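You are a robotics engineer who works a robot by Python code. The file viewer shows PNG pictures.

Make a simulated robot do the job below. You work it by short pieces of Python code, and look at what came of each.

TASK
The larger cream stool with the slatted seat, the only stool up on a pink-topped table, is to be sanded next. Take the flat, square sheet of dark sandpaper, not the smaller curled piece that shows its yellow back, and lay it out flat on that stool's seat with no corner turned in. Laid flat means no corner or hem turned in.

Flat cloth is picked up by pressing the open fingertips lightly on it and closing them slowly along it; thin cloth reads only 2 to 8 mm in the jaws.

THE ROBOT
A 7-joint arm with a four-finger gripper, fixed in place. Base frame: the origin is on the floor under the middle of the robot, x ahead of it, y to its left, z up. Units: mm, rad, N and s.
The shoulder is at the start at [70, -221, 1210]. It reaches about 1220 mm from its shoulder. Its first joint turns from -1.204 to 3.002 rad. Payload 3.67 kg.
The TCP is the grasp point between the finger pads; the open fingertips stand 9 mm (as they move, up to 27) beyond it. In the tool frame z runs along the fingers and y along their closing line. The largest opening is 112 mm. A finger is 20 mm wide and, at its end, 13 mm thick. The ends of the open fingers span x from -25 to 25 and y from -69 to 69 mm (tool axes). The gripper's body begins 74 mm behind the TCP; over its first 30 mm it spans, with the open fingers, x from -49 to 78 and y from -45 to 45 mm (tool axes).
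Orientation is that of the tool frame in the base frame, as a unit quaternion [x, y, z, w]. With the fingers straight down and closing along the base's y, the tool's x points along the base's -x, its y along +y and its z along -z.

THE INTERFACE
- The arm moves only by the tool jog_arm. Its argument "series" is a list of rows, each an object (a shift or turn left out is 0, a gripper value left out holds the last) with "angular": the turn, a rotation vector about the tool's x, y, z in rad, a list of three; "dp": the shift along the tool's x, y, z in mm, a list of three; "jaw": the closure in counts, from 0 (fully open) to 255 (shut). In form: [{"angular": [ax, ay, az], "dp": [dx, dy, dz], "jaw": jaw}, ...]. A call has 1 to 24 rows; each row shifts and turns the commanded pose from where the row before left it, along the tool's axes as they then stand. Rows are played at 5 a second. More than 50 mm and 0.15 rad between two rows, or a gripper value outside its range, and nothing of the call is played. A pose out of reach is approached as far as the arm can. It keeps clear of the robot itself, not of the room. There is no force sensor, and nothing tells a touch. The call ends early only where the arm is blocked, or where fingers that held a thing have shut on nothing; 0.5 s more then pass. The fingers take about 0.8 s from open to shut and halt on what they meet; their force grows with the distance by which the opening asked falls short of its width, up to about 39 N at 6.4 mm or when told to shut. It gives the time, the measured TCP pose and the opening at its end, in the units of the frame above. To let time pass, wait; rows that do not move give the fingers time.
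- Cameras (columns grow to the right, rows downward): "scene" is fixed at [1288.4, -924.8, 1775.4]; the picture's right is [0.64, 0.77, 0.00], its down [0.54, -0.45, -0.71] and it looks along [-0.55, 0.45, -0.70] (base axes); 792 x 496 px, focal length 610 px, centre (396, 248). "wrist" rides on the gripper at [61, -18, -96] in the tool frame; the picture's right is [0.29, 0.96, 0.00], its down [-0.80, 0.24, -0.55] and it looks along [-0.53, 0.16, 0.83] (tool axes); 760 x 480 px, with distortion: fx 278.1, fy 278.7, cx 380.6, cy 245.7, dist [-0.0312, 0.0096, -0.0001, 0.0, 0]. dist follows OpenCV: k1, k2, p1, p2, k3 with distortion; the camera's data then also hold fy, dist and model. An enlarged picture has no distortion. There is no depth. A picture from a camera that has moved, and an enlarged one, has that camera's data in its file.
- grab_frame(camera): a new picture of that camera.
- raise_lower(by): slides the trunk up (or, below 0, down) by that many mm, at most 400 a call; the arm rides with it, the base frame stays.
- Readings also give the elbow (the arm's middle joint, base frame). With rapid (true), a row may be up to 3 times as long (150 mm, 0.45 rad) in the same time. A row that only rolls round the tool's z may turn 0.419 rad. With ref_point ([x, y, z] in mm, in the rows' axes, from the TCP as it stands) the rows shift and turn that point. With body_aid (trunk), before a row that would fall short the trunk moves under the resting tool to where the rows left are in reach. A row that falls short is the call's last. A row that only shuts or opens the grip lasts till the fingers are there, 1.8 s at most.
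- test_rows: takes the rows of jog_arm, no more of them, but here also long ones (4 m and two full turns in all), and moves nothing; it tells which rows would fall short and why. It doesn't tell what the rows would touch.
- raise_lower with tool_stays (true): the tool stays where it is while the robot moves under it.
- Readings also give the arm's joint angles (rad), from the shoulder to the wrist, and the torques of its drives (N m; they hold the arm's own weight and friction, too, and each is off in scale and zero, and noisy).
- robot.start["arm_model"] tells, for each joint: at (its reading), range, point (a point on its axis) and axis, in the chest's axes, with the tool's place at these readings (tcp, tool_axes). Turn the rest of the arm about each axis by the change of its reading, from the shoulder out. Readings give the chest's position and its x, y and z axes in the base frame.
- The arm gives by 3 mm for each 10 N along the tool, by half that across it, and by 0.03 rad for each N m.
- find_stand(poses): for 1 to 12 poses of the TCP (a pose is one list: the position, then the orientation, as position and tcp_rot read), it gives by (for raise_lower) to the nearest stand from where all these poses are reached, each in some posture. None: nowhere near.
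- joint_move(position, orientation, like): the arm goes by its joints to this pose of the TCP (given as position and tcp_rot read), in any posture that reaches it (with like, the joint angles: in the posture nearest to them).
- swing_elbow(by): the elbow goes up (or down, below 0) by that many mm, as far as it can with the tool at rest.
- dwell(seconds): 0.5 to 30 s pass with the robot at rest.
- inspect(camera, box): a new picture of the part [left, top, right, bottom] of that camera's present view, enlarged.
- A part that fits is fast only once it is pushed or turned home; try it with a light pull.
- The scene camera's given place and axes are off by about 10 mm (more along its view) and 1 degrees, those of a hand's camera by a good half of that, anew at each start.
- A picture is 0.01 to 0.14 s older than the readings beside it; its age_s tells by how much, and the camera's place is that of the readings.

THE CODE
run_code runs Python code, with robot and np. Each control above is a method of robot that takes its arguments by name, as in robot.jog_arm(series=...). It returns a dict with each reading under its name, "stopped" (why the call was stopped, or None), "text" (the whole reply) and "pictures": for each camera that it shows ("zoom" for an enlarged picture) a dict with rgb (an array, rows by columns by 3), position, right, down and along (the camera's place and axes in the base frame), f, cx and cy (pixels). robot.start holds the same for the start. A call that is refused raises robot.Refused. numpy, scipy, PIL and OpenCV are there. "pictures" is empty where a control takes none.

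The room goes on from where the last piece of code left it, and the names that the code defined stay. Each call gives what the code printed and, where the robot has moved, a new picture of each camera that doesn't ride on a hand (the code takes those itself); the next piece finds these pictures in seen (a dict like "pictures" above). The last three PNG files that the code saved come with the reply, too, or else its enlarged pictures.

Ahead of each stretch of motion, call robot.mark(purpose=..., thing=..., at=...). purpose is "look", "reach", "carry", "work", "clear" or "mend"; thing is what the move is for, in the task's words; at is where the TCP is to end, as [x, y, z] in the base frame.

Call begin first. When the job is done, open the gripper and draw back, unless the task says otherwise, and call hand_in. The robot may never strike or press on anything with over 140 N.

Request:
begin()

```text
The code runs in /workdir/runs/start0.
time: 0.0
position: [709.3, -190.6, 1324.9]
tcp_rot: [0.0, 1.0, 0.0, 0.001]
opening: 112.2
joint angles: [2.855, -0.024, 0.037, 1.679, 0.016, -1.175, 0.035]
joint torques: [32.58, 0.12, 1.63, -17.17, 0.45, 0.37, -0.65]
elbow: [252.2, -206.3, 1697.7]
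trunk travel left (down, up): [-658.0, 182.0]
chest position: [0.3, 0.6, 1209.5]
chest axes: [[1.0, 0.0, -0.0001], [0.0, 1.0, 0.0003], [0.0001, -0.0003, 1.0]]
at 0 s; pictures: scene
```

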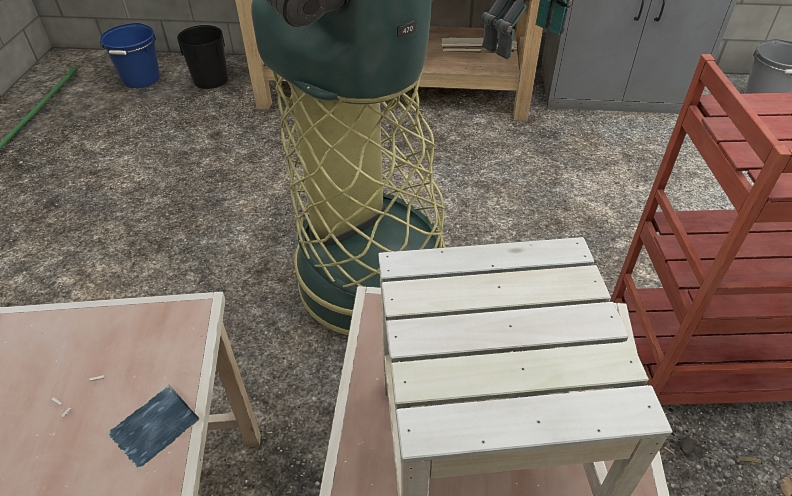

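```python
from PIL import Image
import json
print({k:v for k,v in robot.start.items() if k not in('pictures',)})
w=robot.grab_frame(camera="wrist")
print(w['text'])
p=w['pictures']['wrist']
print({k:v for k,v in p.items() if k!='rgb'})
Image.fromarray(p['rgb']).save('w0.png')
w0=p
s0=robot.start['pictures']['scene']
print({k:v for k,v in s0.items() if k!='rgb'})
z=robot.inspect(camera="scene",box=[60,360,260,485])
z0=z['pictures']['zoom']
Image.fromarray(z0['rgb']).save('z0.png')
print({k:v for k,v in z0.items() if k!='rgb'})
```

```text
{'stopped': None, 'text': 'time: 0.0\nposition: [709.3, -190.6, 1324.9]\ntcp_rot: [0.0, 1.0, 0.0, 0.001]\nopening: 112.2\njoint angles: [2.855, -0.024, 0.037, 1.679, 0.016, -1.175, 0.035]\njoint torques: [32.58, 0.12, 1.63, -17.17, 0.45, 0.37, -0.65]\nelbow: [252.2, -206.3, 1697.7]\ntrunk travel left (down, up): [-658.0, 182.0]\nchest position: [0.3, 0.6, 1209.5]\nchest axes: [[1.0, 0.0, -0.0001], [0.0, 1.0, 0.0003], [0.0001, -0.0003, 1.0]]', 'time': 0.0, 'position': [709.3, -190.6, 1324.9], 'tcp_rot': [0.0, 1.0, 0.0, 0.001], 'opening': 112.2, 'joint angles': [2.855, -0.024, 0.037, 1.679, 0.016, -1.175, 0.035], 'joint torques': [32.58, 0.12, 1.63, -17.17, 0.45, 0.37, -0.65], 'elbow': [252.2, -206.3, 1697.7], 'trunk travel left (down, up)': [-658.0, 182.0], 'chest position': [0.3, 0.6, 1209.5], 'chest axes': [[1.0, 0.0, -0.0001], [0.0, 1.0, 0.0003], [0.0001, -0.0003, 1.0]], 'arm_model': {'at': [2.85501, -0.02513, 0.03578, 1.67901, 0.01518, -1.1753, 0.03578], 'range': [[-1.15192, 2.96706], [-0.40143, 2.56563], [-2.56563, 2.56563], [0.03491, 2.51327], [-2.86234, 2.86234], [-2.00713, 2.00713], [-3.00197, 3.00197]], 'point': [[69.8, -135.9, 0.1], [69.8, -221.2, 0.2], [113.9, -217.2, 149.7], [251.7, -206.7, 488.4], [407.4, -200.6, 463.0], [708.5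, -189.9, 337.3], [708.5, -189.9, 282.3]], 'axis': [[0.0, -1.0, 0.0003], [0.9593, -0.0001, -0.2825], [0.2825, 0.0254, 0.9589], [-0.0415, 0.999, -0.0142], [0.9223, 0.0328, -0.3851], [0.0356, -0.9994, 0.0002], [0.0001, -0.0002, -1.0]], 'slides': [False, False, False, False, False, False, False], 'tcp': [708.5, -189.9, 115.8], 'tool_axes': [[-1.0, 0.0001, -0.0001], [0.0001, 1.0, -0.0002], [0.0001, -0.0002, -1.0]]}}
taken
{'position': array([ 650. , -208. , 1422.3]), 'right': array([-0.2876,  0.9577,  0.0016]), 'down': array([0.7977, 0.2386, 0.5539]), 'along': array([ 0.5301,  0.1606, -0.8326]), 'f': 278.1, 'cx': 380.6, 'cy': 245.7, 'fy': 278.7, 'dist': array([-0.0312,  0.0096, -0.0001,  0.    ,  0.    ]), 'model': 'radial', 'age_s': 0.032}
{'position': array([1288.4, -924.8, 1775.4]), 'right': array([0.6365, 0.7713, 0.    ]), 'down': array([ 0.5407, -0.4462, -0.7131]), 'along': array([-0.55  ,  0.4539, -0.701 ]), 'f': 610.2, 'cx': 396.0, 'cy': 248.0, 'age_s': 0.066}
{'position': array([1288.4, -924.8, 1775.4]), 'right': array([0.6365, 0.7713, 0.    ]), 'down': array([ 0.5407, -0.4462, -0.7131]), 'along': array([-0.55  ,  0.4539, -0.701 ]), 'f': 2416.3, 'cx': 1330.6, 'cy': -443.0, 'age_s': 0.066}
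at 0 s; pictures: w0.png, z0.png
```

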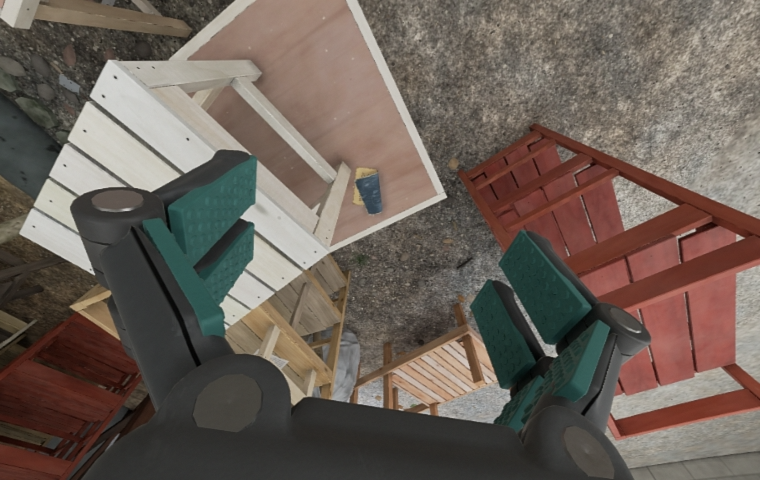

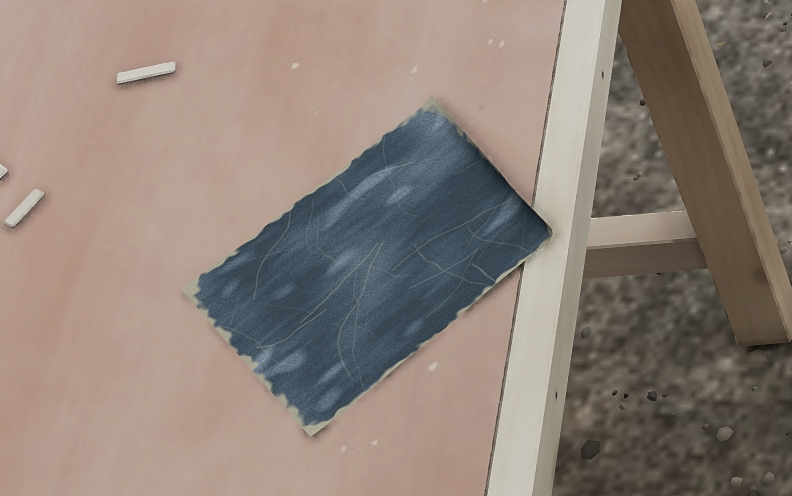

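```python
z=robot.inspect(camera="scene",box=[95,380,227,475]); z1=z['pictures']['zoom']
Image.fromarray(z1['rgb']).save('z1.png')
z=robot.inspect(camera="scene",box=[150,375,226,435]); z1b=z['pictures']['zoom']
Image.fromarray(z1b['rgb']).save('z1b.png')
z=robot.inspect(camera="scene",box=[320,220,720,496]); z2=z['pictures']['zoom']
Image.fromarray(z2['rgb']).save('z2.png')
for z in (z1,z1b,z2): print({k:v for k,v in z.items() if k!='rgb'}, z['rgb'].shape)
```

```text
{'position': array([1288.4, -924.8, 1775.4]), 'right': array([0.6365, 0.7713, 0.    ]), 'down': array([ 0.5407, -0.4462, -0.7131]), 'along': array([-0.55  ,  0.4539, -0.701 ]), 'f': 3185.7, 'cx': 1622.9, 'cy': -689.2, 'age_s': 0.066} (496, 792, 3)
{'position': array([1288.4, -924.8, 1775.4]), 'right': array([0.6365, 0.7713, 0.    ]), 'down': array([ 0.5407, -0.4462, -0.7131]), 'along': array([-0.55  ,  0.4539, -0.701 ]), 'f': 5044.0, 'cx': 2115.5, 'cy': -1049.9, 'age_s': 0.066} (496, 792, 3)
{'position': array([1288.4, -924.8, 1775.4]), 'right': array([0.6365, 0.7713, 0.    ]), 'down': array([ 0.5407, -0.4462, -0.7131]), 'along': array([-0.55  ,  0.4539, -0.701 ]), 'f': 1096.5, 'cx': 173.2, 'cy': 50.3, 'age_s': 0.066} (496, 792, 3)
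at 0 s; pictures: z1.png, z1b.png, z2.png
```

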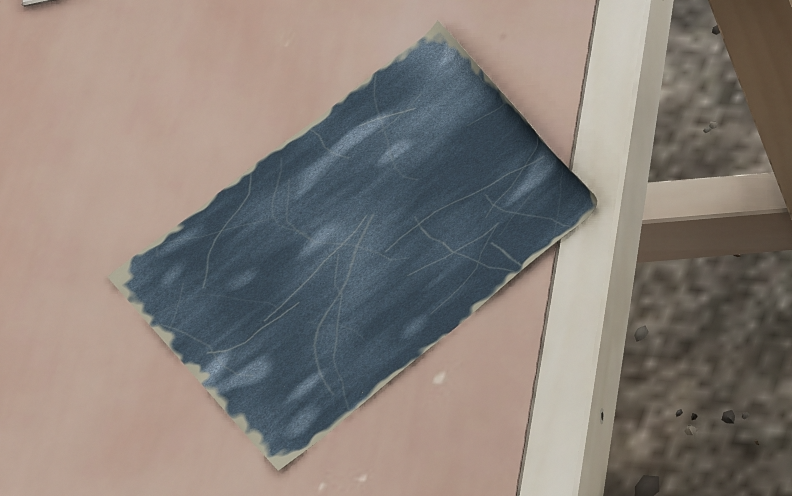

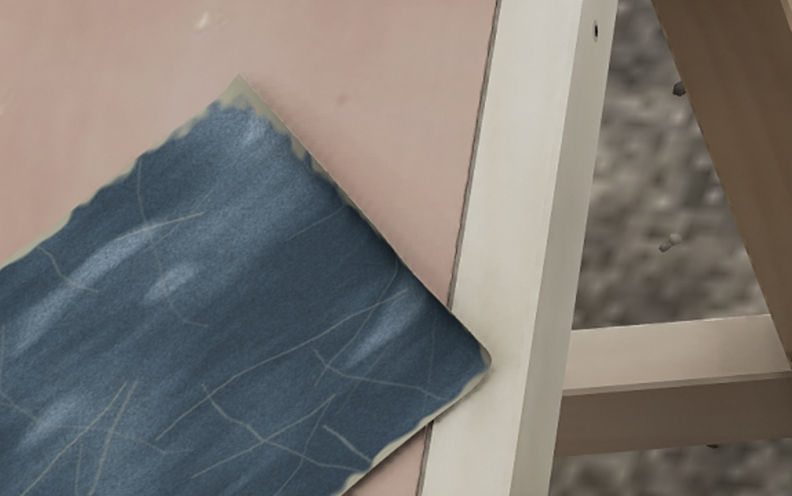

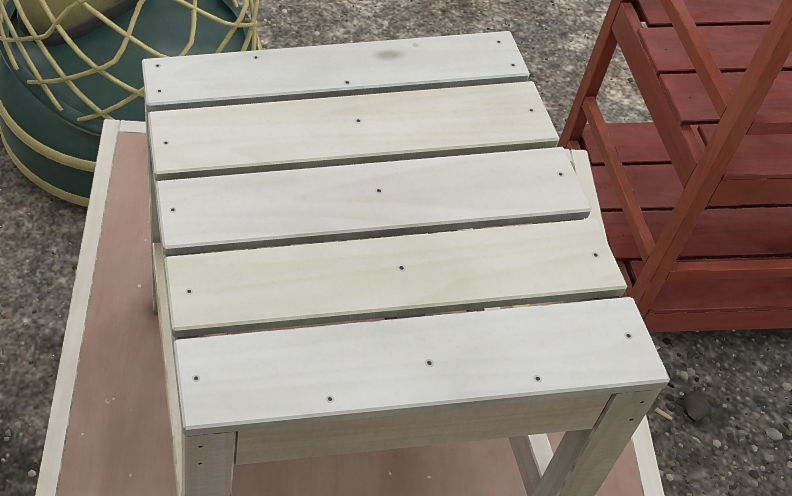

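```python
import cv2
from scipy.spatial.transform import Rotation as R
def ray(c,u,v):
    if 'dist' in c and c.get('dist') is not None:
        K=np.array([[c['f'],0,c['cx']],[0,c.get('fy',c['f']),c['cy']],[0,0,1]])
        x,y=cv2.undistortPoints(np.array([[[u,v]]],float),K,np.array(c['dist']))[0,0]
    else:
        x,y=(u-c['cx'])/c['f'],(v-c['cy'])/c['f']
    d=np.array(c['right'])*x+np.array(c['down'])*y+np.array(c['along'])
    return np.array(c['position'],float),d/np.linalg.norm(d)
def onz(c,u,v,z):
    o,d=ray(c,u,v); return o+d*(z-o[2])/d[2]
def tri(*obs):
    A=np.zeros((3,3));b=np.zeros(3);rs=[]
    for c,u,v in obs:
        o,d=ray(c,u,v);M=np.eye(3)-np.outer(d,d);A+=M;b+=M@o;rs.append((o,M))
    p=np.linalg.solve(A,b)
    return p.round(1),[round(float(np.linalg.norm(M@(p-o))),1) for o,M in rs]
def proj(c,P):
    q=np.array(P,float)-np.array(c['position']);x,y,zz=q@c['right'],q@c['down'],q@c['along']
    x/=zz;y/=zz
    if c.get('dist') is not None:
        r2=x*x+y*y;k=1+c['dist'][0]*r2+c['dist'][1]*r2*r2;x*=k;y*=k
    return np.array([c['cx']+c['f']*x,c['cy']+c.get('fy',c['f'])*y])
print(tri((z2,143,59),(w0,108,61)))
print(tri((z2,511,31),(w0,330,250)))
print(tri((z2,183,430),(w0,20,232)))
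z=robot.inspect(camera="wrist",box=[0,0,400,300]); wz=z['pictures']['zoom']
Image.fromarray(wz['rgb']).save('wz.png')
z=robot.inspect(camera="wrist",box=[150,0,480,270]); wz2=z['pictures']['zoom']
Image.fromarray(wz2['rgb']).save('wz2.png')
z=robot.inspect(camera="scene",box=[0,260,400,496]); z3=z['pictures']['zoom']
Image.fromarray(z3['rgb']).save('z3.png')
```

```text
(array([ 728.3, -493.5, 1067.8]), [4.0, 4.0])
(array([ 911.8, -209. , 1065.4]), [4.9, 4.9])
(array([1019.5, -689.9, 1054.8]), [3.3, 3.3])
at 0 s; pictures: wz.png, wz2.png, z3.png
```

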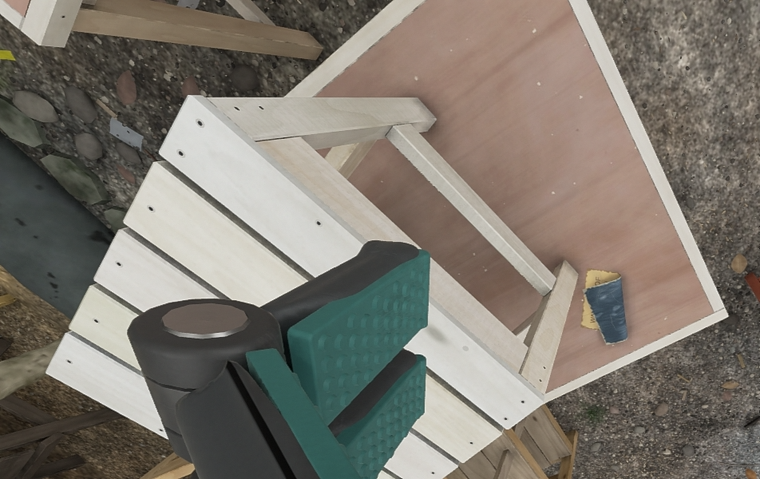

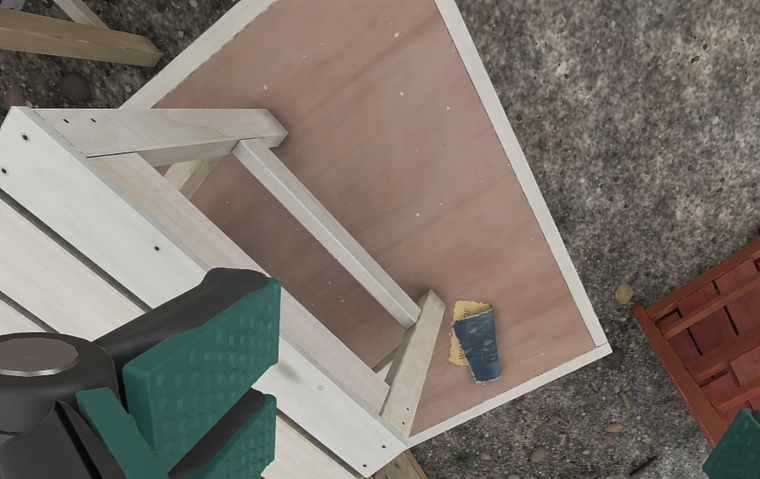

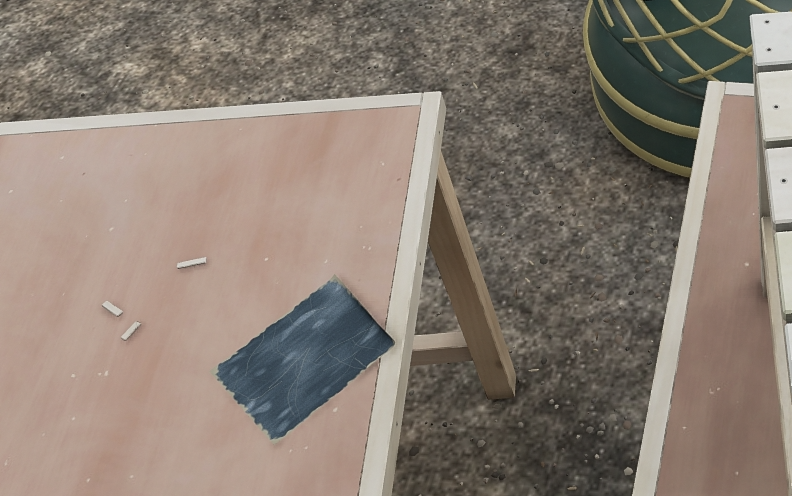

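```python
print('corner',tri((z3,441,92),(wz,41,44)))
print('foot',tri((z3,515,398),(wz,320,58)))
for zz in (650,700,720,750):
    C=[onz(z1,*p,zz) for p in [(440,21),(598,205),(279,471),(108,277)]]
    print(zz,np.round(C),[round(np.linalg.norm(C[i]-C[(i+1)%4])) for i in range(4)])
    print(' table corner',onz(z3,441,92,zz).round(),proj(wz,onz(z3,441,92,zz)))
    print(' other table corner',onz(z3,708,82,zz).round(),proj(w0,onz(z3,708,82,zz)))
seat=[onz(z2,*p,1063) for p in [(143,59),(511,31),(669,380),(183,430)]]
print(np.round(seat),np.mean(seat,0))
print('t2 corner', tri((z2,587,151),(wz,729,317)))
```

```text
corner (array([ 690.4, -689.5, 1033.9]), [76.9, 76.9])
foot (array([ 687. , -714.4,  593.1]), [60.6, 60.6])
650 [[ 417. -836.  650.]
 [ 535. -824.  650.]
 [ 560. -965.  650.]
 [ 443. -984.  650.]] [119, 143, 118, 150]
 table corner [ 254. -622.  650.] [ 288.87102793 -606.9221712 ]
 other table corner [ 451. -357.  650.] [335.07848982 -83.50107301]
700 [[ 456. -840.  700.]
 [ 569. -829.  700.]
 [ 593. -963.  700.]
 [ 481. -981.  700.]] [114, 136, 113, 144]
 table corner [ 300. -635.  700.] [ 237.47133232 -586.27561382]
 other table corner [ 488. -382.  700.] [313.29095568 -72.47039001]
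720 [[ 471. -841.  720.]
 [ 582. -831.  720.]
 [ 606. -962.  720.]
 [ 496. -980.  720.]] [111, 134, 111, 141]
 table corner [ 318. -640.  720.] [ 215.26364514 -577.35508847]
 other table corner [ 503. -392.  720.] [303.90931433 -67.72178002]
750 [[ 495. -844.  750.]
 [ 602. -833.  750.]
 [ 625. -961.  750.]
 [ 519. -979.  750.]] [108, 130, 108, 137]
 table corner [ 345. -649.  750.] [ 179.97727167 -563.18103304]
 other table corner [ 525. -407.  750.] [289.04298337 -60.19364381]
[[ 721. -492. 1063.]
 [ 912. -201. 1063.]
 [1211. -405. 1063.]
 [1020. -695. 1063.]] [ 965.95812921 -448.12037094 1063.        ]
t2 corner (array([913.5,  77.4, 677.3]), [5.7, 5.7])
at 0 s; pictures: none, as the robot has not moved
```

```python
def ray_edge(c,p,c2,a,b):
    o,d=ray(c,*p);o2,d1=ray(c2,*a);_,d2=ray(c2,*b);n=np.cross(d1,d2)
    return o+d*((o2-o)@n)/(d@n)
print(ray_edge(wz,(41,44),z3,(441,92),(383,496)))
print(ray_edge(wz,(53,0),z3,(441,92),(383,496)))
print(ray_edge(wz,(290,93),z3,(708,82),(632,496)))
print(ray_edge(wz,(390,0),z3,(708,82),(632,496)))
print(onz(z3,515,398,0),onz(wz,320,58,0))
def Rdown(yaw,tilt=0):
    return R.from_euler('z',yaw)*R.from_quat([0,1,0,0])*R.from_euler('y',tilt)
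for yaw in np.radians([-170,-125,-80,-35,10,55,100]):
    q=list(Rdown(yaw).as_quat())
    out=[]
    for P in ([510,-900,680],[510,-900,900],[700,-700,1250],[950,-440,1080],[950,-440,1220]):
        r=robot.find_stand(poses=[P+q]); out.append(r['text'])
    print(round(np.degrees(yaw)),out)
```

```text
[  817.54584066 -1003.95067878   649.81688386]
[ 757.87144291 -960.30868076  658.83412111]
[ 780.972547   -687.76326878  636.12231588]
[ 630.55862639 -530.09527057  671.70104654]
[ 306.69649668 -664.20120091    0.        ] [ 783.58250659 -992.31306182    0.        ]
-170 ['by: -200.0', 'by: 0.0', 'by: 100.0', 'by: 0.0', 'by: 100.0']
-125 ['by: -200.0', 'by: 0.0', 'by: 100.0', 'by: 0.0', 'by: 100.0']
-80 ['by: -200.0', 'by: 0.0', 'by: 100.0', 'by: 0.0', 'by: 100.0']
-35 ['by: -200.0', 'by: 0.0', 'by: 100.0', 'by: 0.0', 'by: 100.0']
10 ['by: -200.0', 'by: 0.0', 'by: 100.0', 'by: 0.0', 'by: 100.0']
55 ['by: -200.0', 'by: 0.0', 'by: 100.0', 'by: 0.0', 'by: 100.0']
100 ['by: -200.0', 'by: 0.0', 'by: 100.0', 'by: 0.0', 'by: 100.0']
at 0 s; pictures: scene
```

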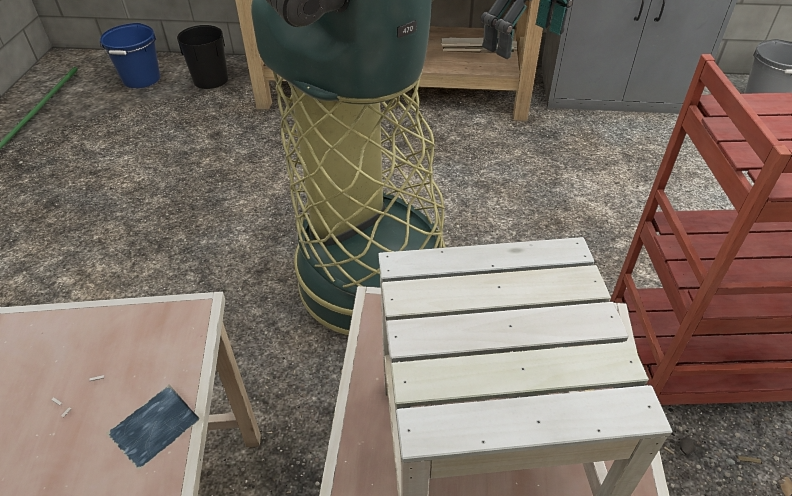

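```python
from scipy.spatial.transform import Slerp
from scipy.interpolate import CubicSpline
cmd={'p':np.array(robot.start['position'],float),'R':R.from_quat(robot.start['tcp_rot']),'jaw':0}
def rows_for(poses,p0=None,R0=None):
    p=cmd['p'].copy() if p0 is None else np.array(p0,float); Rr=cmd['R'] if R0 is None else R0
    rows=[]
    for P,Q,j in poses:
        row={'dp':[float(x) for x in Rr.inv().apply(np.array(P)-p)],'angular':[float(x) for x in (Rr.inv()*Q).as_rotvec()]}
        if j is not None: row['jaw']=int(round(j))
        rows.append(row);p=np.array(P,float);Rr=Q
    return rows
def path(pts,Q,n,jaw=None,ease=True):
    pts=np.array([cmd['p']]+[np.array(x,float) for x in pts])
    s=np.r_[0,np.cumsum(np.linalg.norm(np.diff(pts,axis=0),axis=1)+1e-6)];s/=s[-1]
    cs=CubicSpline(s,pts,bc_type='natural')
    sl=Slerp([0,1],R.concatenate([cmd['R'],Q]))
    out=[]
    for i in range(1,n+1):
        t=i/n
        if ease: t=0.5*t+0.5*(0.5-0.5*np.cos(np.pi*t))
        t=min(t,1)
        out.append((cs(t),sl(t),None if jaw is None else cmd['jaw']+(jaw-cmd['jaw'])*t))
    return out
log=[]
def play(poses,**kw):
    r=robot.jog_arm(series=rows_for(poses),**kw)
    cmd['p']=np.array(poses[-1][0],float);cmd['R']=poses[-1][1]
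    for _,_,j in poses:
        if j is not None: cmd['jaw']=int(round(j))
    log.append(r)
    print('stopped',r['stopped'],'cmd',cmd['p'].round(1),'pos',r['position'],'roterr',(R.from_quat(r['tcp_rot'])*cmd['R'].inv()).as_rotvec().round(3),'open',r['opening'])
    print('  q',r['joint angles'],'tau',r['joint torques'],'chest',r['chest position'])
    return r
def snap(name,cam='wrist'):
    p=robot.grab_frame(camera=cam)['pictures'][cam]; Image.fromarray(p['rgb']).save(name+'.png'); return p
def zoom(name,cam,box):
    p=robot.inspect(camera=cam,box=[int(b) for b in box])['pictures']['zoom']; Image.fromarray(p['rgb']).save(name+'.png'); return p
P1=path([[630,-520,1270],[520,-850,1100]],Rdown(np.radians(-82)),22)
print(robot.test_rows(series=rows_for(P1))['text'])
print(max(np.linalg.norm(r['dp']) for r in rows_for(P1)))
q=list(Rdown(np.radians(-82)).as_quat())
print(robot.find_stand(poses=[[520,-950,670]+q,[520,-850,880]+q])['text'])
```

```text
every row is in reach
42.12987898574144
by: -200.0
at 0 s; pictures: scene
```

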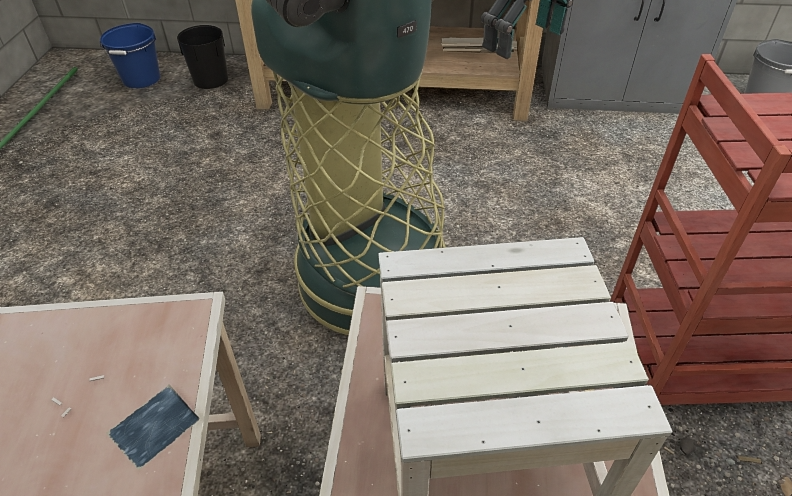

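```python
robot.mark(purpose="reach",thing="flat sheet of dark sandpaper",at=[518,-930,695])
r=play(P1)
w1=snap('w1'); r1=r
c=proj(w1,[510,-905,670]);print(c)
w1z=zoom('w1z','wrist',[c[0]-95,c[1]-60,c[0]+95,c[1]+60])
```

```text
stopped None cmd [ 520. -850. 1100.] pos [521.0, -849.1, 1099.5] roterr [ 0.002 -0.001  0.002] open 112.2
  q [2.649, 0.536, -0.836, 1.504, 0.063, -0.929, 0.436] tau [29.05, -35.59, 0.39, -14.55, 0.32, 0.31, -0.72] chest [0.4, 0.2, 1209.2]
[361.08861465 133.40932278]
at 6 s; pictures: scene, w1.png, w1z.png
```

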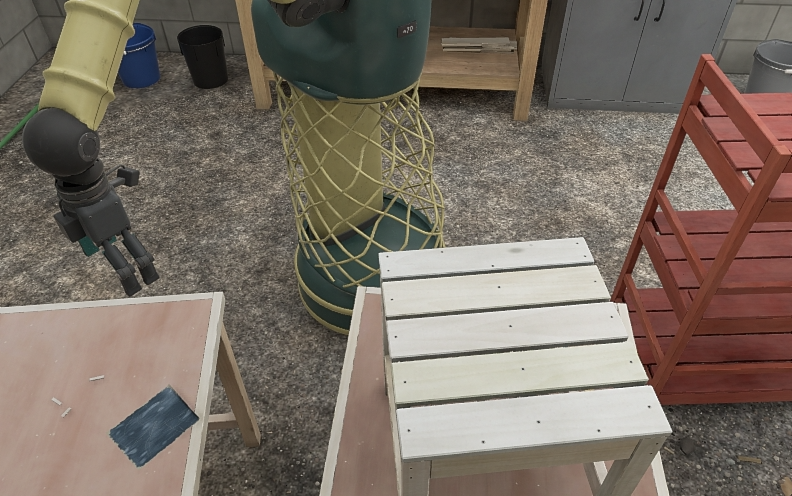

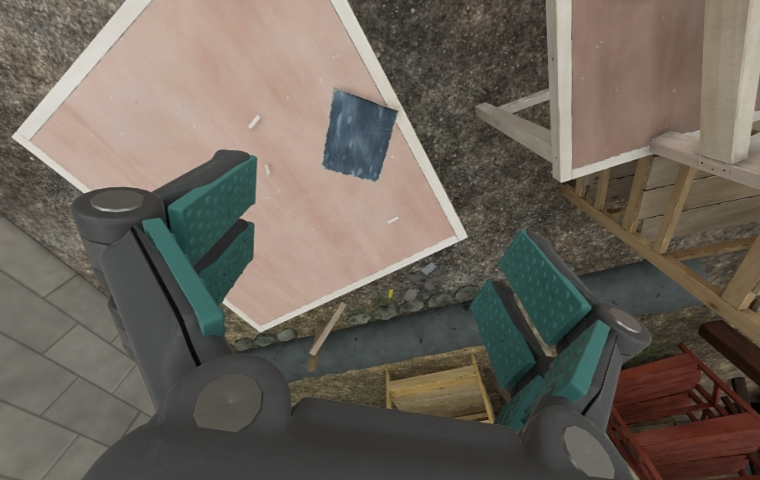

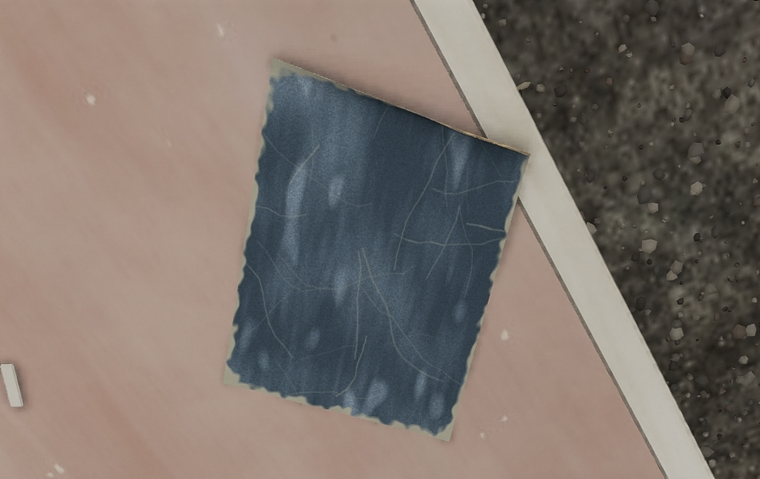

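```python
sc=[(440,21),(598,205),(279,471),(108,277)]
wc=[(274,57),(531,154),(450,442),(222,383)]
C=[]
for a,b in zip(sc,wc):
    t=tri((z1,*a),(w1z,*b));print(t);C.append(t[0])
print([round(np.linalg.norm(C[i]-C[(i+1)%4])) for i in range(4)])
print('speck',tri((z1,439,378),(w1z,505,335)))
print('table corner',tri((wz,41,44),(w1,467,236)))
w1y=zoom('w1y','wrist',[320,75,415,135])
w1x=zoom('w1x','wrist',[380,100,680,290])
s1g=zoom('s1g','scene',[30,150,230,310])
```

```text
(array([ 445.1, -845.9,  690. ]), [7.5, 7.5])
(array([ 555.2, -834.5,  682.9]), [7.6, 7.6])
(array([ 577.7, -968.4,  681.4]), [5.4, 5.4])
(array([ 467.1, -986.2,  685.9]), [4.8, 4.8])
[111, 136, 112, 142]
speck (array([ 579.6, -909.9,  679.1]), [6.3, 6.3])
table corner (array([  821.6, -1015.6,   641.1]), [2.6, 2.6])
at 6 s; pictures: w1y.png, w1x.png, s1g.png
```

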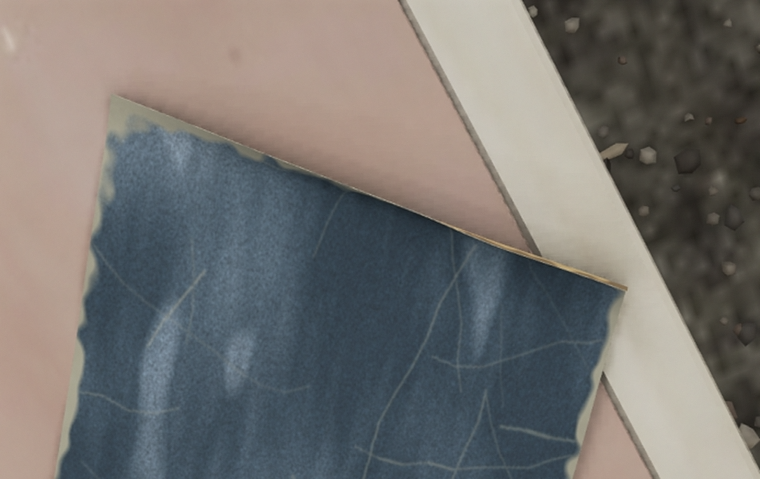

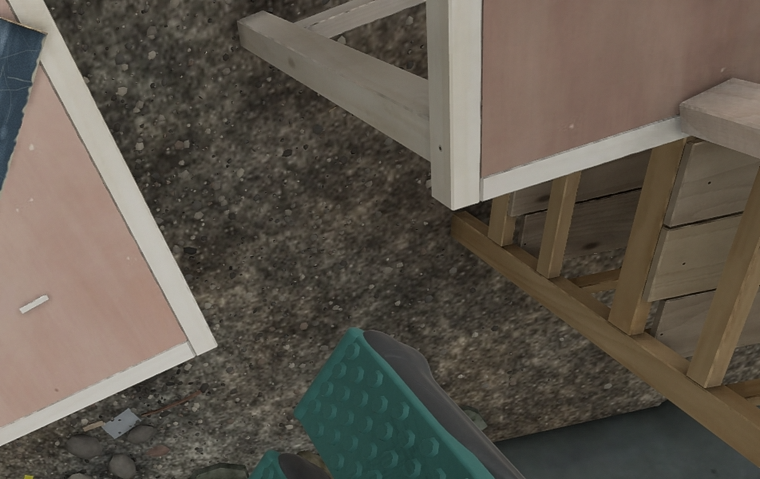

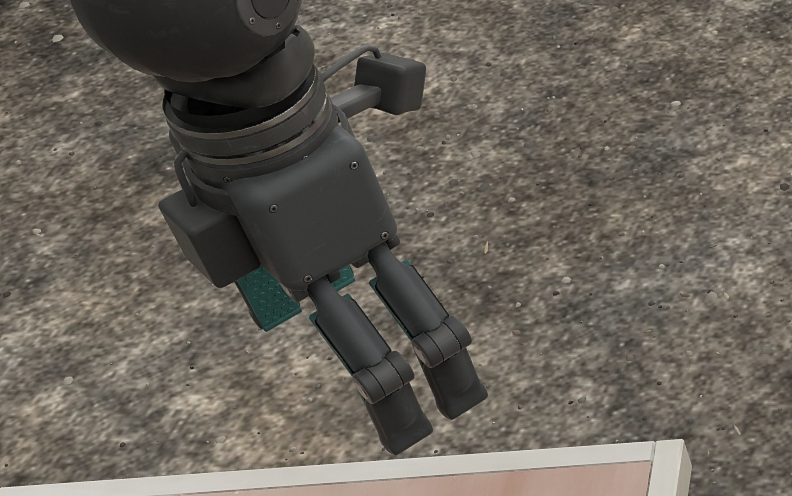

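```python
w1a=zoom('w1a','wrist',[150,0,340,120]);w1b=zoom('w1b','wrist',[150,90,340,210]);w1c=zoom('w1c','wrist',[300,160,490,280]);w1d=zoom('w1d','wrist',[0,0,480,340]);w1e=zoom('w1e','wrist',[460,0,760,200])
s1a=zoom('s1a','scene',[0,280,240,430]);s1b=zoom('s1b','scene',[0,350,240,496])
r=robot.raise_lower(by=-200);print(r['text']);r2=r
cmd['p']=cmd['p']+[0,0,-200]
w2=snap('w2')
c=proj(w2,[510,-905,675]);print(c)
w2z=zoom('w2z','wrist',[c[0]-125,c[1]-80,c[0]+125,c[1]+80])
w2d=zoom('w2d','wrist',[100,30,560,330])
```

```text
time: 8.4
position: [521.5, -849.2, 899.7]
tcp_rot: [0.655, 0.755, 0.001, 0.0]
opening: 112.2
joint angles: [2.651, 0.536, -0.836, 1.504, 0.063, -0.929, 0.438]
joint torques: [27.9, -34.64, 1.38, -14.96, 0.35, 0.46, -0.75]
elbow: [298.1, -507.9, 1378.4]
trunk travel left (down, up): [-458.0, 382.0]
chest position: [-0.1, -1.0, 1009.3]
chest axes: [[1.0, 0.0, -0.0001], [0.0, 1.0, 0.0006], [0.0001, -0.0006, 1.0]]
[350.32486639 172.60939383]
at 8 s; pictures: scene, w2.png, w2z.png, w2d.png
```

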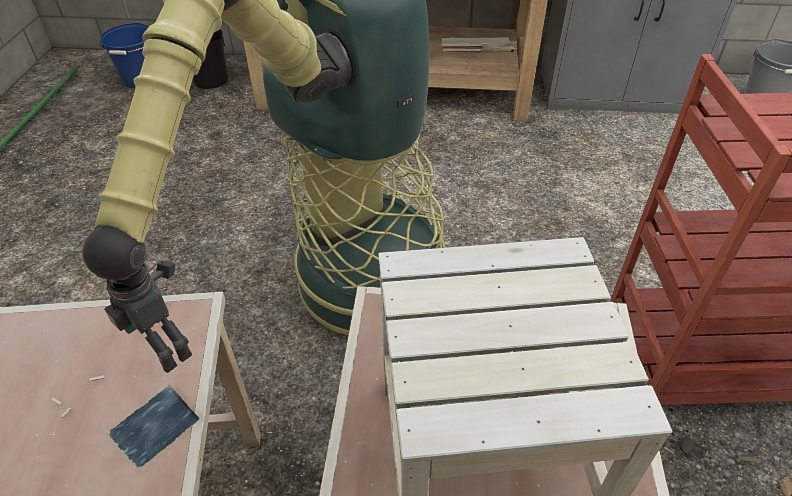

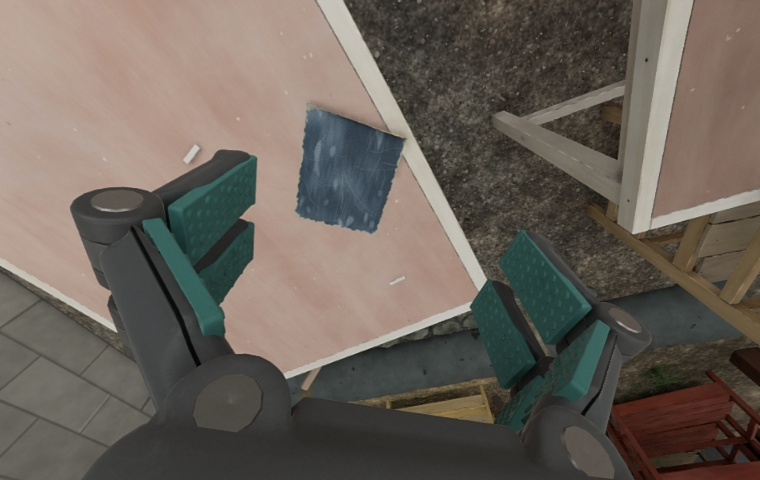

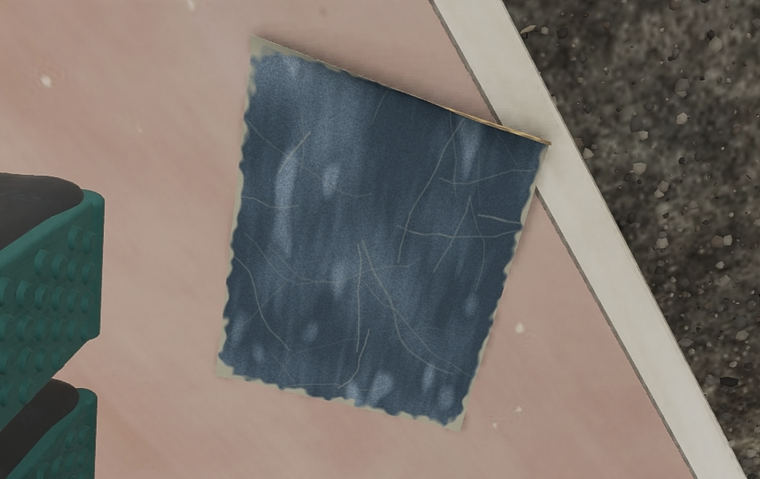

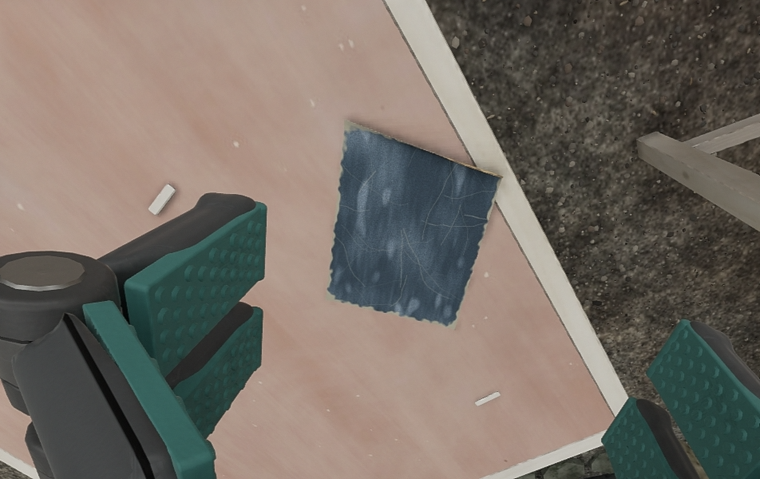

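```python
from scipy.optimize import least_squares
def refine(c,u,v,sign,rad=7):
    g=cv2.GaussianBlur(c['rgb'].astype(np.float32).mean(2),(0,0),0.8)
    for _ in range(2):
        iu,iv=int(round(u)),int(round(v))
        y0,y1,x0,x1=max(iv-rad,0),min(iv+rad+1,g.shape[0]),max(iu-rad,0),min(iu+rad+1,g.shape[1])
        a=sign*g[y0:y1,x0:x1];a=a-np.median(a);a=np.clip(a-0.4*a.max(),0,None)
        Y,X=np.mgrid[y0:y1,x0:x1];u,v=(a*X).sum()/a.sum(),(a*Y).sum()/a.sum()
    return (c,u,v)
F=[]
def add(kind,obs,sign=0): F.append((kind,[refine(*o,sign) if sign else o for o in obs]))
add('t',[(z0,432,367),(w1z,505,335),(w2z,519,328)],1)
add('t',[(z0,295,66),(w1z,90,99),(w2z,45,81)],1)
add('t',[(z0,374,442),(w1z,505,419),(w2z,518,409)],1)
add('t',[(z0,343,449),(w1z,482,435),(w2z,494,425)],1)
add('t',[(z0,415,70),(w1z,220,30),(w2d,312,103)],1)
for a,b,c in zip(sc,wc,[(252,34),(550,144),(461,432),(215,375)]): add('f',[(z1,*a),(w1z,*b),(w2z,*c)])
add('t',[(wz,41,44),(w1x,216,346)])
add('f',[(w1x,34,304),(w2d,488,399)])
add('f',[(w1x,451,209),(w2,635,233)])
add('f',[(w1x,440,147),(w2,627,203)],-1)
for a,b in [((157,66),(200,123)),((158,91),(180,152)),((256,57),(318,223)),((165,143),(150,208)),((173,209),(119,264)),((189,291),(96,321)),((196,378),(69,361)),((499,42),(522,401)),((513,65),(506,419)),((531,110),(470,436)),((560,174),(433,472))]:
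    F.append(('s',[refine(z2,*a,-1,4),refine(wz,*b,-1,4)]))
def is_scene(c): return np.linalg.norm(np.array(c['position'])-s0['position'])<1
def corr(c,x):
    e=x[:6] if is_scene(c) else x[6:12]
    M=np.array([c['right'],c['down'],c['along']]).T
    M2=M@R.from_rotvec(e[3:]).as_matrix()
    d=dict(c);d['position']=np.array(c['position'])+M@e[:3];d['right'],d['down'],d['along']=M2.T
    return d
def BA():
    P0=np.array([tri(*o)[0] for k,o in F])
    x0=np.r_[np.zeros(12),670,1063,P0.ravel()]
    def res(x):
        out=list(x[:3]/[7,7,12])+list(x[3:6]/0.012)+list(x[6:9]/4)+list(x[9:12]/0.007)
        P=x[14:].reshape(-1,3)
        for (k,obs),p in zip(F,P):
            for c,u,v in obs:
                sig=np.hypot(1.0,c['f']*(0.0004 if is_scene(c) else 0.0012))
                out+=list((proj(corr(c,x),p)-[u,v])/sig)
            if k=='t':out.append((p[2]-x[12])/0.7)
            if k=='s':out.append((p[2]-x[13])/0.7)
        return np.array(out)
    s=least_squares(res,x0,x_scale='jac',loss='soft_l1')
    cov=np.linalg.inv(s.jac.T@s.jac)
    print('cost',s.cost,'\nx',s.x[:14].round(4),'\nsd',np.sqrt(np.diag(cov))[:14].round(4))
    return s.x
np.set_printoptions(suppress=True,linewidth=150)
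X=BA();print(X[14:].reshape(-1,3).round(1))
w2g=zoom('w2g','wrist',[130,130,330,300]);w2h=zoom('w2h','wrist',[440,215,640,400])
```

```text
cost 12.892705461974908 
x [   3.9312    6.0293    2.6393   -0.0083   -0.0103    0.0043   -1.1427   -3.3277   -5.5779   -0.0012   -0.0072    0.001   655.7794 1058.3022] 
sd [5.5718 7.2721 6.836  0.0051 0.0039 0.0038 2.6176 3.7181 5.8233 0.0018 0.0033 0.004  7.0738 6.7785]
[[  575.4  -919.9   655.9]
 [  364.6  -903.4   655.7]
 [  593.8  -958.1   655.8]
 [  587.1  -970.9   655.8]
 [  408.7  -854.5   655.7]
 [  432.9  -854.    658.7]
 [  550.6  -842.2   660.1]
 [  573.4  -980.3   658.2]
 [  456.4 -1000.3   656.5]
 [  811.3 -1012.9   655.8]
 [  638.  -1043.1   657.7]
 [  903.2  -820.1   665.4]
 [  875.9  -787.4   640.9]
 [  743.4  -502.2  1058.5]
 [  768.7  -520.4  1058.5]
 [  792.6  -426.6  1058.4]
 [  818.8  -553.6  1058.4]
 [  876.6  -593.2  1058.4]
 [  943.   -631.5  1058.2]
 [ 1000.5  -673.2  1058. ]
 [  920.5  -241.1  1058.3]
 [  947.7  -255.   1058.3]
 [  991.8  -287.   1058.1]
 [ 1051.7  -325.2  1058.1]]
at 8 s; pictures: w2g.png, w2h.png
```

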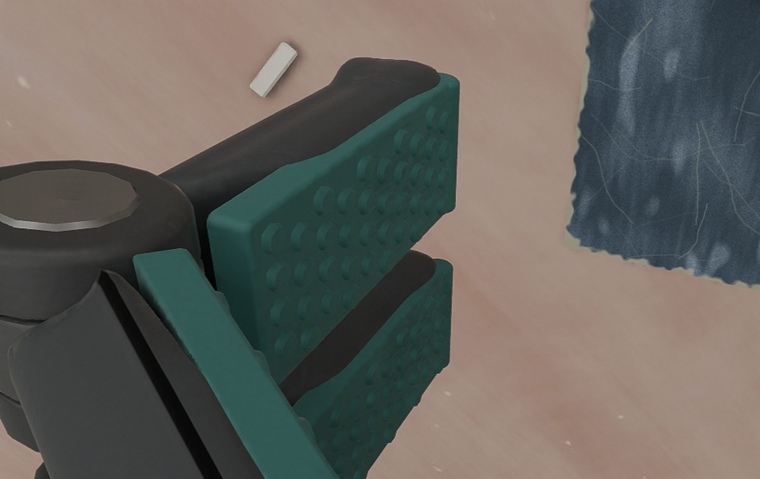

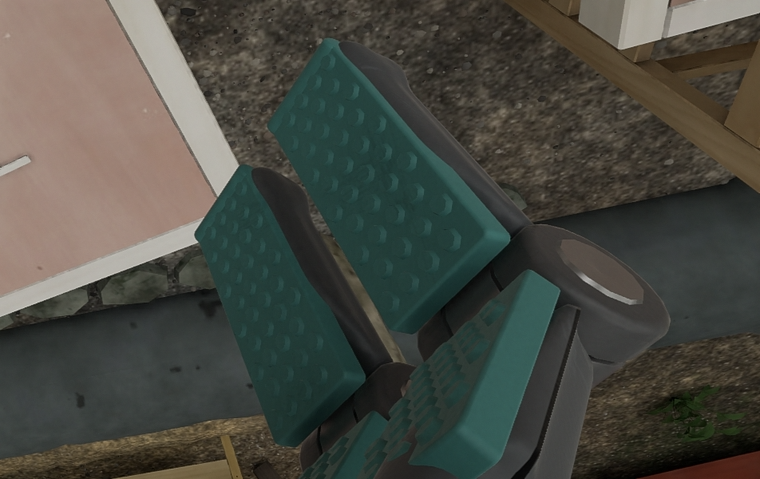

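```python
def toolpt(r,p): return np.array(r['position'])+R.from_quat(r['tcp_rot']).apply(p)
K=[]
for c,y,L in ((w2g,-56.5,[(460,79),(456,210),(453,262),(450,365)]),(w2h,56.5,[(327,38),(267,126),(243,165),(194,236)])):
    for x,uv in zip((25,5,-5,-25),L):
        P=toolpt(r2,[x,y,9]);K.append((c,P,uv,0.6))
        print(uv,proj(c,P).round(),proj(corr(c,X),P).round())
def BA():
    P0=np.array([tri(*o)[0] for k,o in F])
    x0=np.r_[np.zeros(12),670,1063,P0.ravel()]
    def res(x):
        out=list(x[:3]/[7,7,12])+list(x[3:6]/0.012)+list(x[6:9]/4)+list(x[9:12]/0.007)
        P=x[14:].reshape(-1,3)
        for (k,obs),p in zip(F,P):
            for c,u,v in obs:
                sig=np.hypot(1.0,c['f']*(0.0004 if is_scene(c) else 0.0015))
                out+=list((proj(corr(c,x),p)-[u,v])/sig)
            if k=='t':out.append((p[2]-x[12])/0.7)
            if k=='s':out.append((p[2]-x[13])/0.7)
        for c,p,uv,s in K:
            out+=list((proj(corr(c,x),p)-uv)/(s*c['f']/np.linalg.norm(p-c['position'])))
        return np.array(out)
    s=least_squares(res,x0,x_scale='jac',loss='soft_l1')
    cov=np.linalg.inv(s.jac.T@s.jac)
    print('cost',s.cost,'\nx',s.x[:14].round(4),'\nsd',np.sqrt(np.diag(cov))[:14].round(4))
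    return s.x
X=BA();print(X[14:].reshape(-1,3).round(1)[:10])
for c,P,uv,s in K: print(uv,proj(corr(c,X),P).round())
s2g=zoom('s2g','scene',[90,290,230,390])
for y in (56,69):
  for x in (25,5,-5,-25): print(x,y,proj(corr(s2g,X),toolpt(r2,[x,y,9])).round())
```

```text
(460, 79) [433.  32.] [467.  72.]
(456, 210) [428. 171.] [460. 200.]
(453, 262) [427. 231.] [458. 256.]
(450, 365) [424. 335.] [453. 353.]
(327, 38) [324.  11.] [321.  32.]
(267, 126) [264. 104.] [263. 119.]
(243, 165) [237. 145.] [238. 158.]
(194, 236) [189. 218.] [192. 227.]
cost 13.287182455744425 
x [   2.2445    6.8684    4.8031   -0.0087   -0.0091    0.0047   -1.1313   -4.7387   -3.8641   -0.0012   -0.0079    0.002   654.0513 1056.2003] 
sd [3.9877 6.5255 3.7426 0.0051 0.0033 0.0018 0.3754 0.3283 0.4411 0.0019 0.0022 0.002  1.9346 1.7438]
[[  575.   -919.6   654.1]
 [  364.5  -902.9   653.9]
 [  593.4  -957.8   654.1]
 [  586.6  -970.6   654.1]
 [  408.6  -854.1   654. ]
 [  432.8  -853.6   656.9]
 [  550.3  -842.    658.4]
 [  573.   -980.    656.4]
 [  456.1  -999.8   654.7]
 [  810.3 -1012.9   654.1]]
(460, 79) [461.  79.]
(456, 210) [456. 208.]
(453, 262) [453. 264.]
(450, 365) [449. 362.]
(327, 38) [327.  39.]
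(267, 126) [268. 127.]
(243, 165) [242. 166.]
(194, 236) [195. 235.]
25 56 [532. 309.]
5 56 [483. 344.]
-5 56 [458. 362.]
-25 56 [407. 398.]
25 69 [553. 329.]
5 69 [504. 365.]
-5 69 [479. 383.]
-25 69 [429. 420.]
at 8 s; pictures: s2g.png
```

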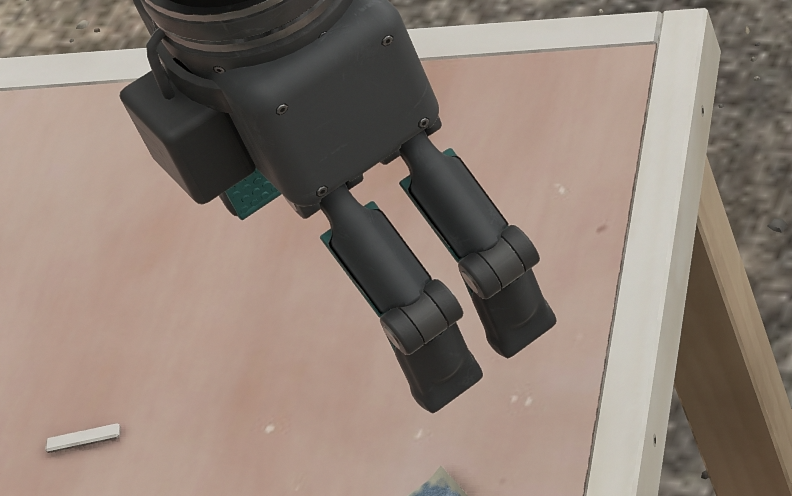

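```python
for x,uv in zip((25,5,-5,-25),[(557,321),(507,359),(484,376),(431,414)]): K.append((s2g,toolpt(r2,[x,68.5,8]),uv,2.0))
X=BA();Pts=X[14:].reshape(-1,3);A_,B_,C_,D_=Pts[5:9]
e=(C_-D_)[:2];yaw=np.arctan2(e[1],e[0]);nrm=np.array([-np.sin(yaw),np.cos(yaw),0])
G=(C_+D_)/2+nrm*25;print(np.degrees(yaw),G)
Qg=Rdown(yaw)
P2=path([[515,-925,810],[G[0],G[1],715]],Qg,15,jaw=160)
t=robot.test_rows(series=rows_for(P2+[([G[0],G[1],675],Qg,None)]));print(t['text'])
print(max(np.linalg.norm(r['angular']) for r in rows_for(P2)))
if 'every row' in t['text']:
    robot.mark(purpose="reach",thing="flat sheet of dark sandpaper",at=[float(G[0]),float(G[1]),680])
    r3=play(P2)
    w3=snap('w3');w3z=zoom('w3z','wrist',[240,110,560,330]);s3g=zoom('s3g','scene',[60,380,220,480])
```

```text
cost 14.163883728854083 
x [  -0.2482   11.0426    1.6719   -0.0058   -0.0071    0.0049   -1.0028   -4.8483   -3.8371   -0.0023   -0.0089    0.0024  653.2165 1055.2199] 
sd [3.3519 4.707  2.1966 0.0041 0.0028 0.0018 0.3397 0.3061 0.4293 0.0016 0.0018 0.0018 1.3509 1.225 ]
9.534664098919933 [ 510.32612678 -966.1306885   654.69059267]
every row is in reach
0.13674906639790935
stopped None cmd [ 510.3 -966.1  715. ] pos [510.4, -964.5, 714.3] roterr [ 0.006  0.    -0.002] open 41.2
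  q [2.644, 0.998, -0.553, 1.274, -0.52, -0.89, -0.874] tau [24.52, -46.06, 10.05, -13.02, 0.46, 0.22, -0.75] chest [0.4, -23.7, 1012.5]
at 13 s; pictures: scene, w3.png, w3z.png, s3g.png
```

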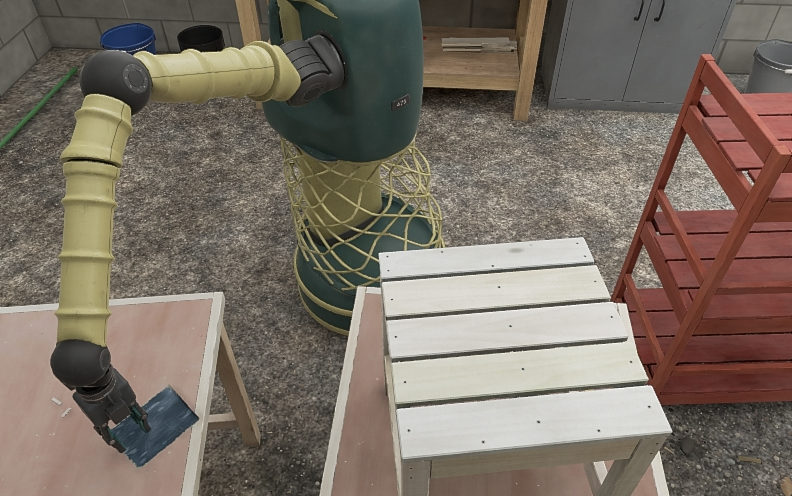

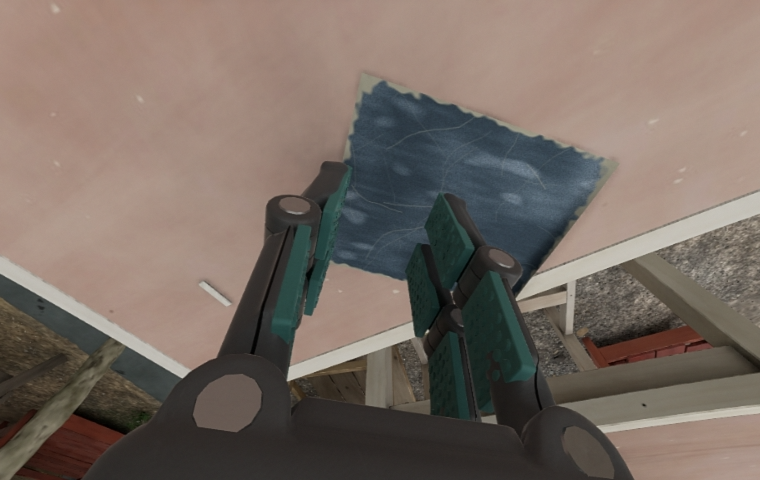

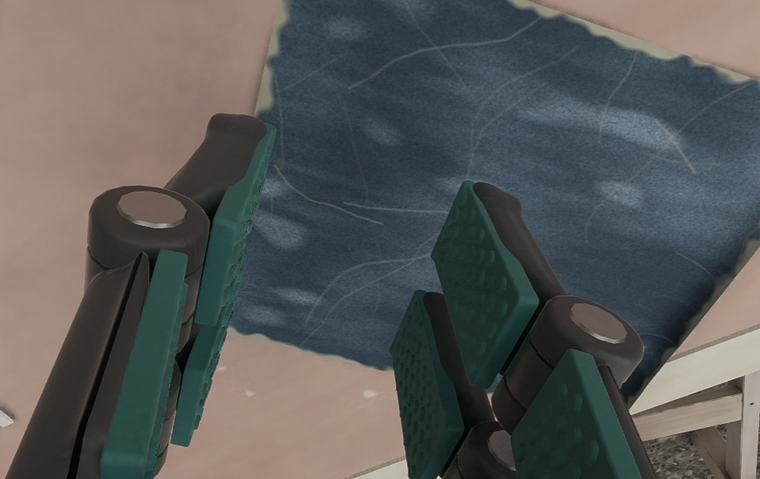

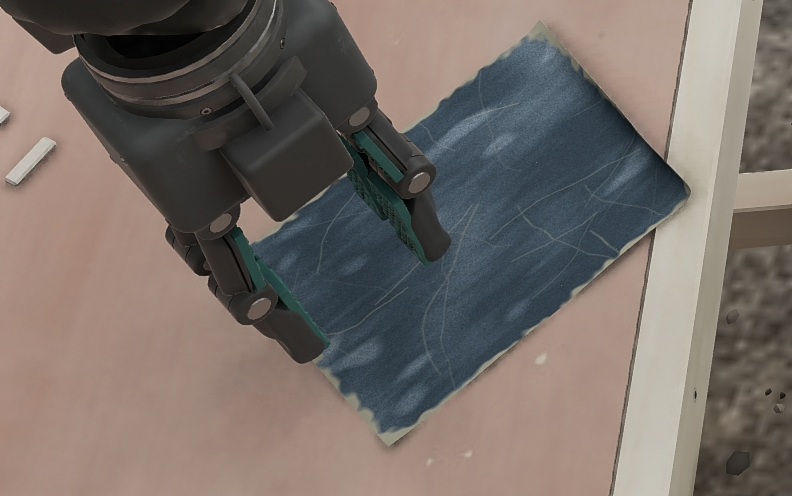

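```python
F[0][1].append(refine(w3z,370,394,1));F[2][1].append(refine(w3z,249,393,1));F[3][1].append(refine(w3z,221,370,1))
F[4][1].append(refine(w3,654,121,1))
F[5][1].append((w3,620,158));F[8][1].append((w3,361,70))
X=BA();Pts=X[14:].reshape(-1,3);print(Pts[:10].round(1));A_,B_,C_,D_=Pts[5:9]
def intool(c,r,u,v,axis,val):
    o,d=ray(corr(c,X),u,v);Q=R.from_quat(r['tcp_rot']).inv();o=Q.apply(o-r['position']);d=Q.apply(d)
    return (o+d*(val-o[axis])/d[axis]).round(1)
for uv,x in (((467,181),25),((431,256),5),((418,290),-5),((390,350),-25),((277,127),25)): print(intool(w3z,r3,*uv,0,x))
# scratches on the sheet
for a,b,c in (((350,88),(203,287),(288,349)),((694,172),(415,109),(310,131)),((383,224),(298,303),(369,330))):
    print(tri((corr(w3z,X),*a),(corr(z1,X),*b),(corr(w2z,X),*c)))
Qi=R.from_quat(r3['tcp_rot']).inv()
print([Qi.apply(p-r3['position']).round(1) for p in (A_,B_,C_,D_)])
```

```text
cost 31.326311669673892 
x [   2.7684    8.3746   -0.8543   -0.0086   -0.0085    0.0064   -0.8135   -5.2767   -3.6331   -0.0063   -0.0083    0.0017  654.4029 1055.3659] 
sd [3.3772 4.1736 2.089  0.0036 0.0029 0.0018 0.3661 0.3137 0.4698 0.0015 0.0015 0.002  0.7456 1.2427]
[[  576.7  -922.    654.5]
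 [  365.4  -904.6   654.2]
 [  595.1  -960.4   654.5]
 [  588.3  -973.2   654.5]
 [  410.   -855.8   654.5]
 [  432.9  -855.3   655.7]
 [  551.3  -843.8   657.3]
 [  574.   -982.4   655.7]
 [  456.8 -1002.5   654. ]
 [  813.6 -1014.2   654.1]]
[25.  18.4 20.6]
[ 5.  18.5 22.4]
[-5.  19.1 23.1]
[-25.   19.   23.9]
[ 25.  -22.3  20.3]
(array([ 484.5, -975.3,  654.3]), [0.9, 0.4, 1.0])
(array([ 463.8, -879.8,  654.5]), [0.5, 0.6, 0.7])
(array([ 514.8, -949.9,  655.7]), [0.6, 0.4, 0.7])
[array([ 58.7, 120. ,  59.3]), array([-60. , 112. ,  57.7]), array([-59.8, -28.4,  58.4]), array([ 59.1, -29.1,  60.1])]
at 13 s; pictures: none, as the robot has not moved
```

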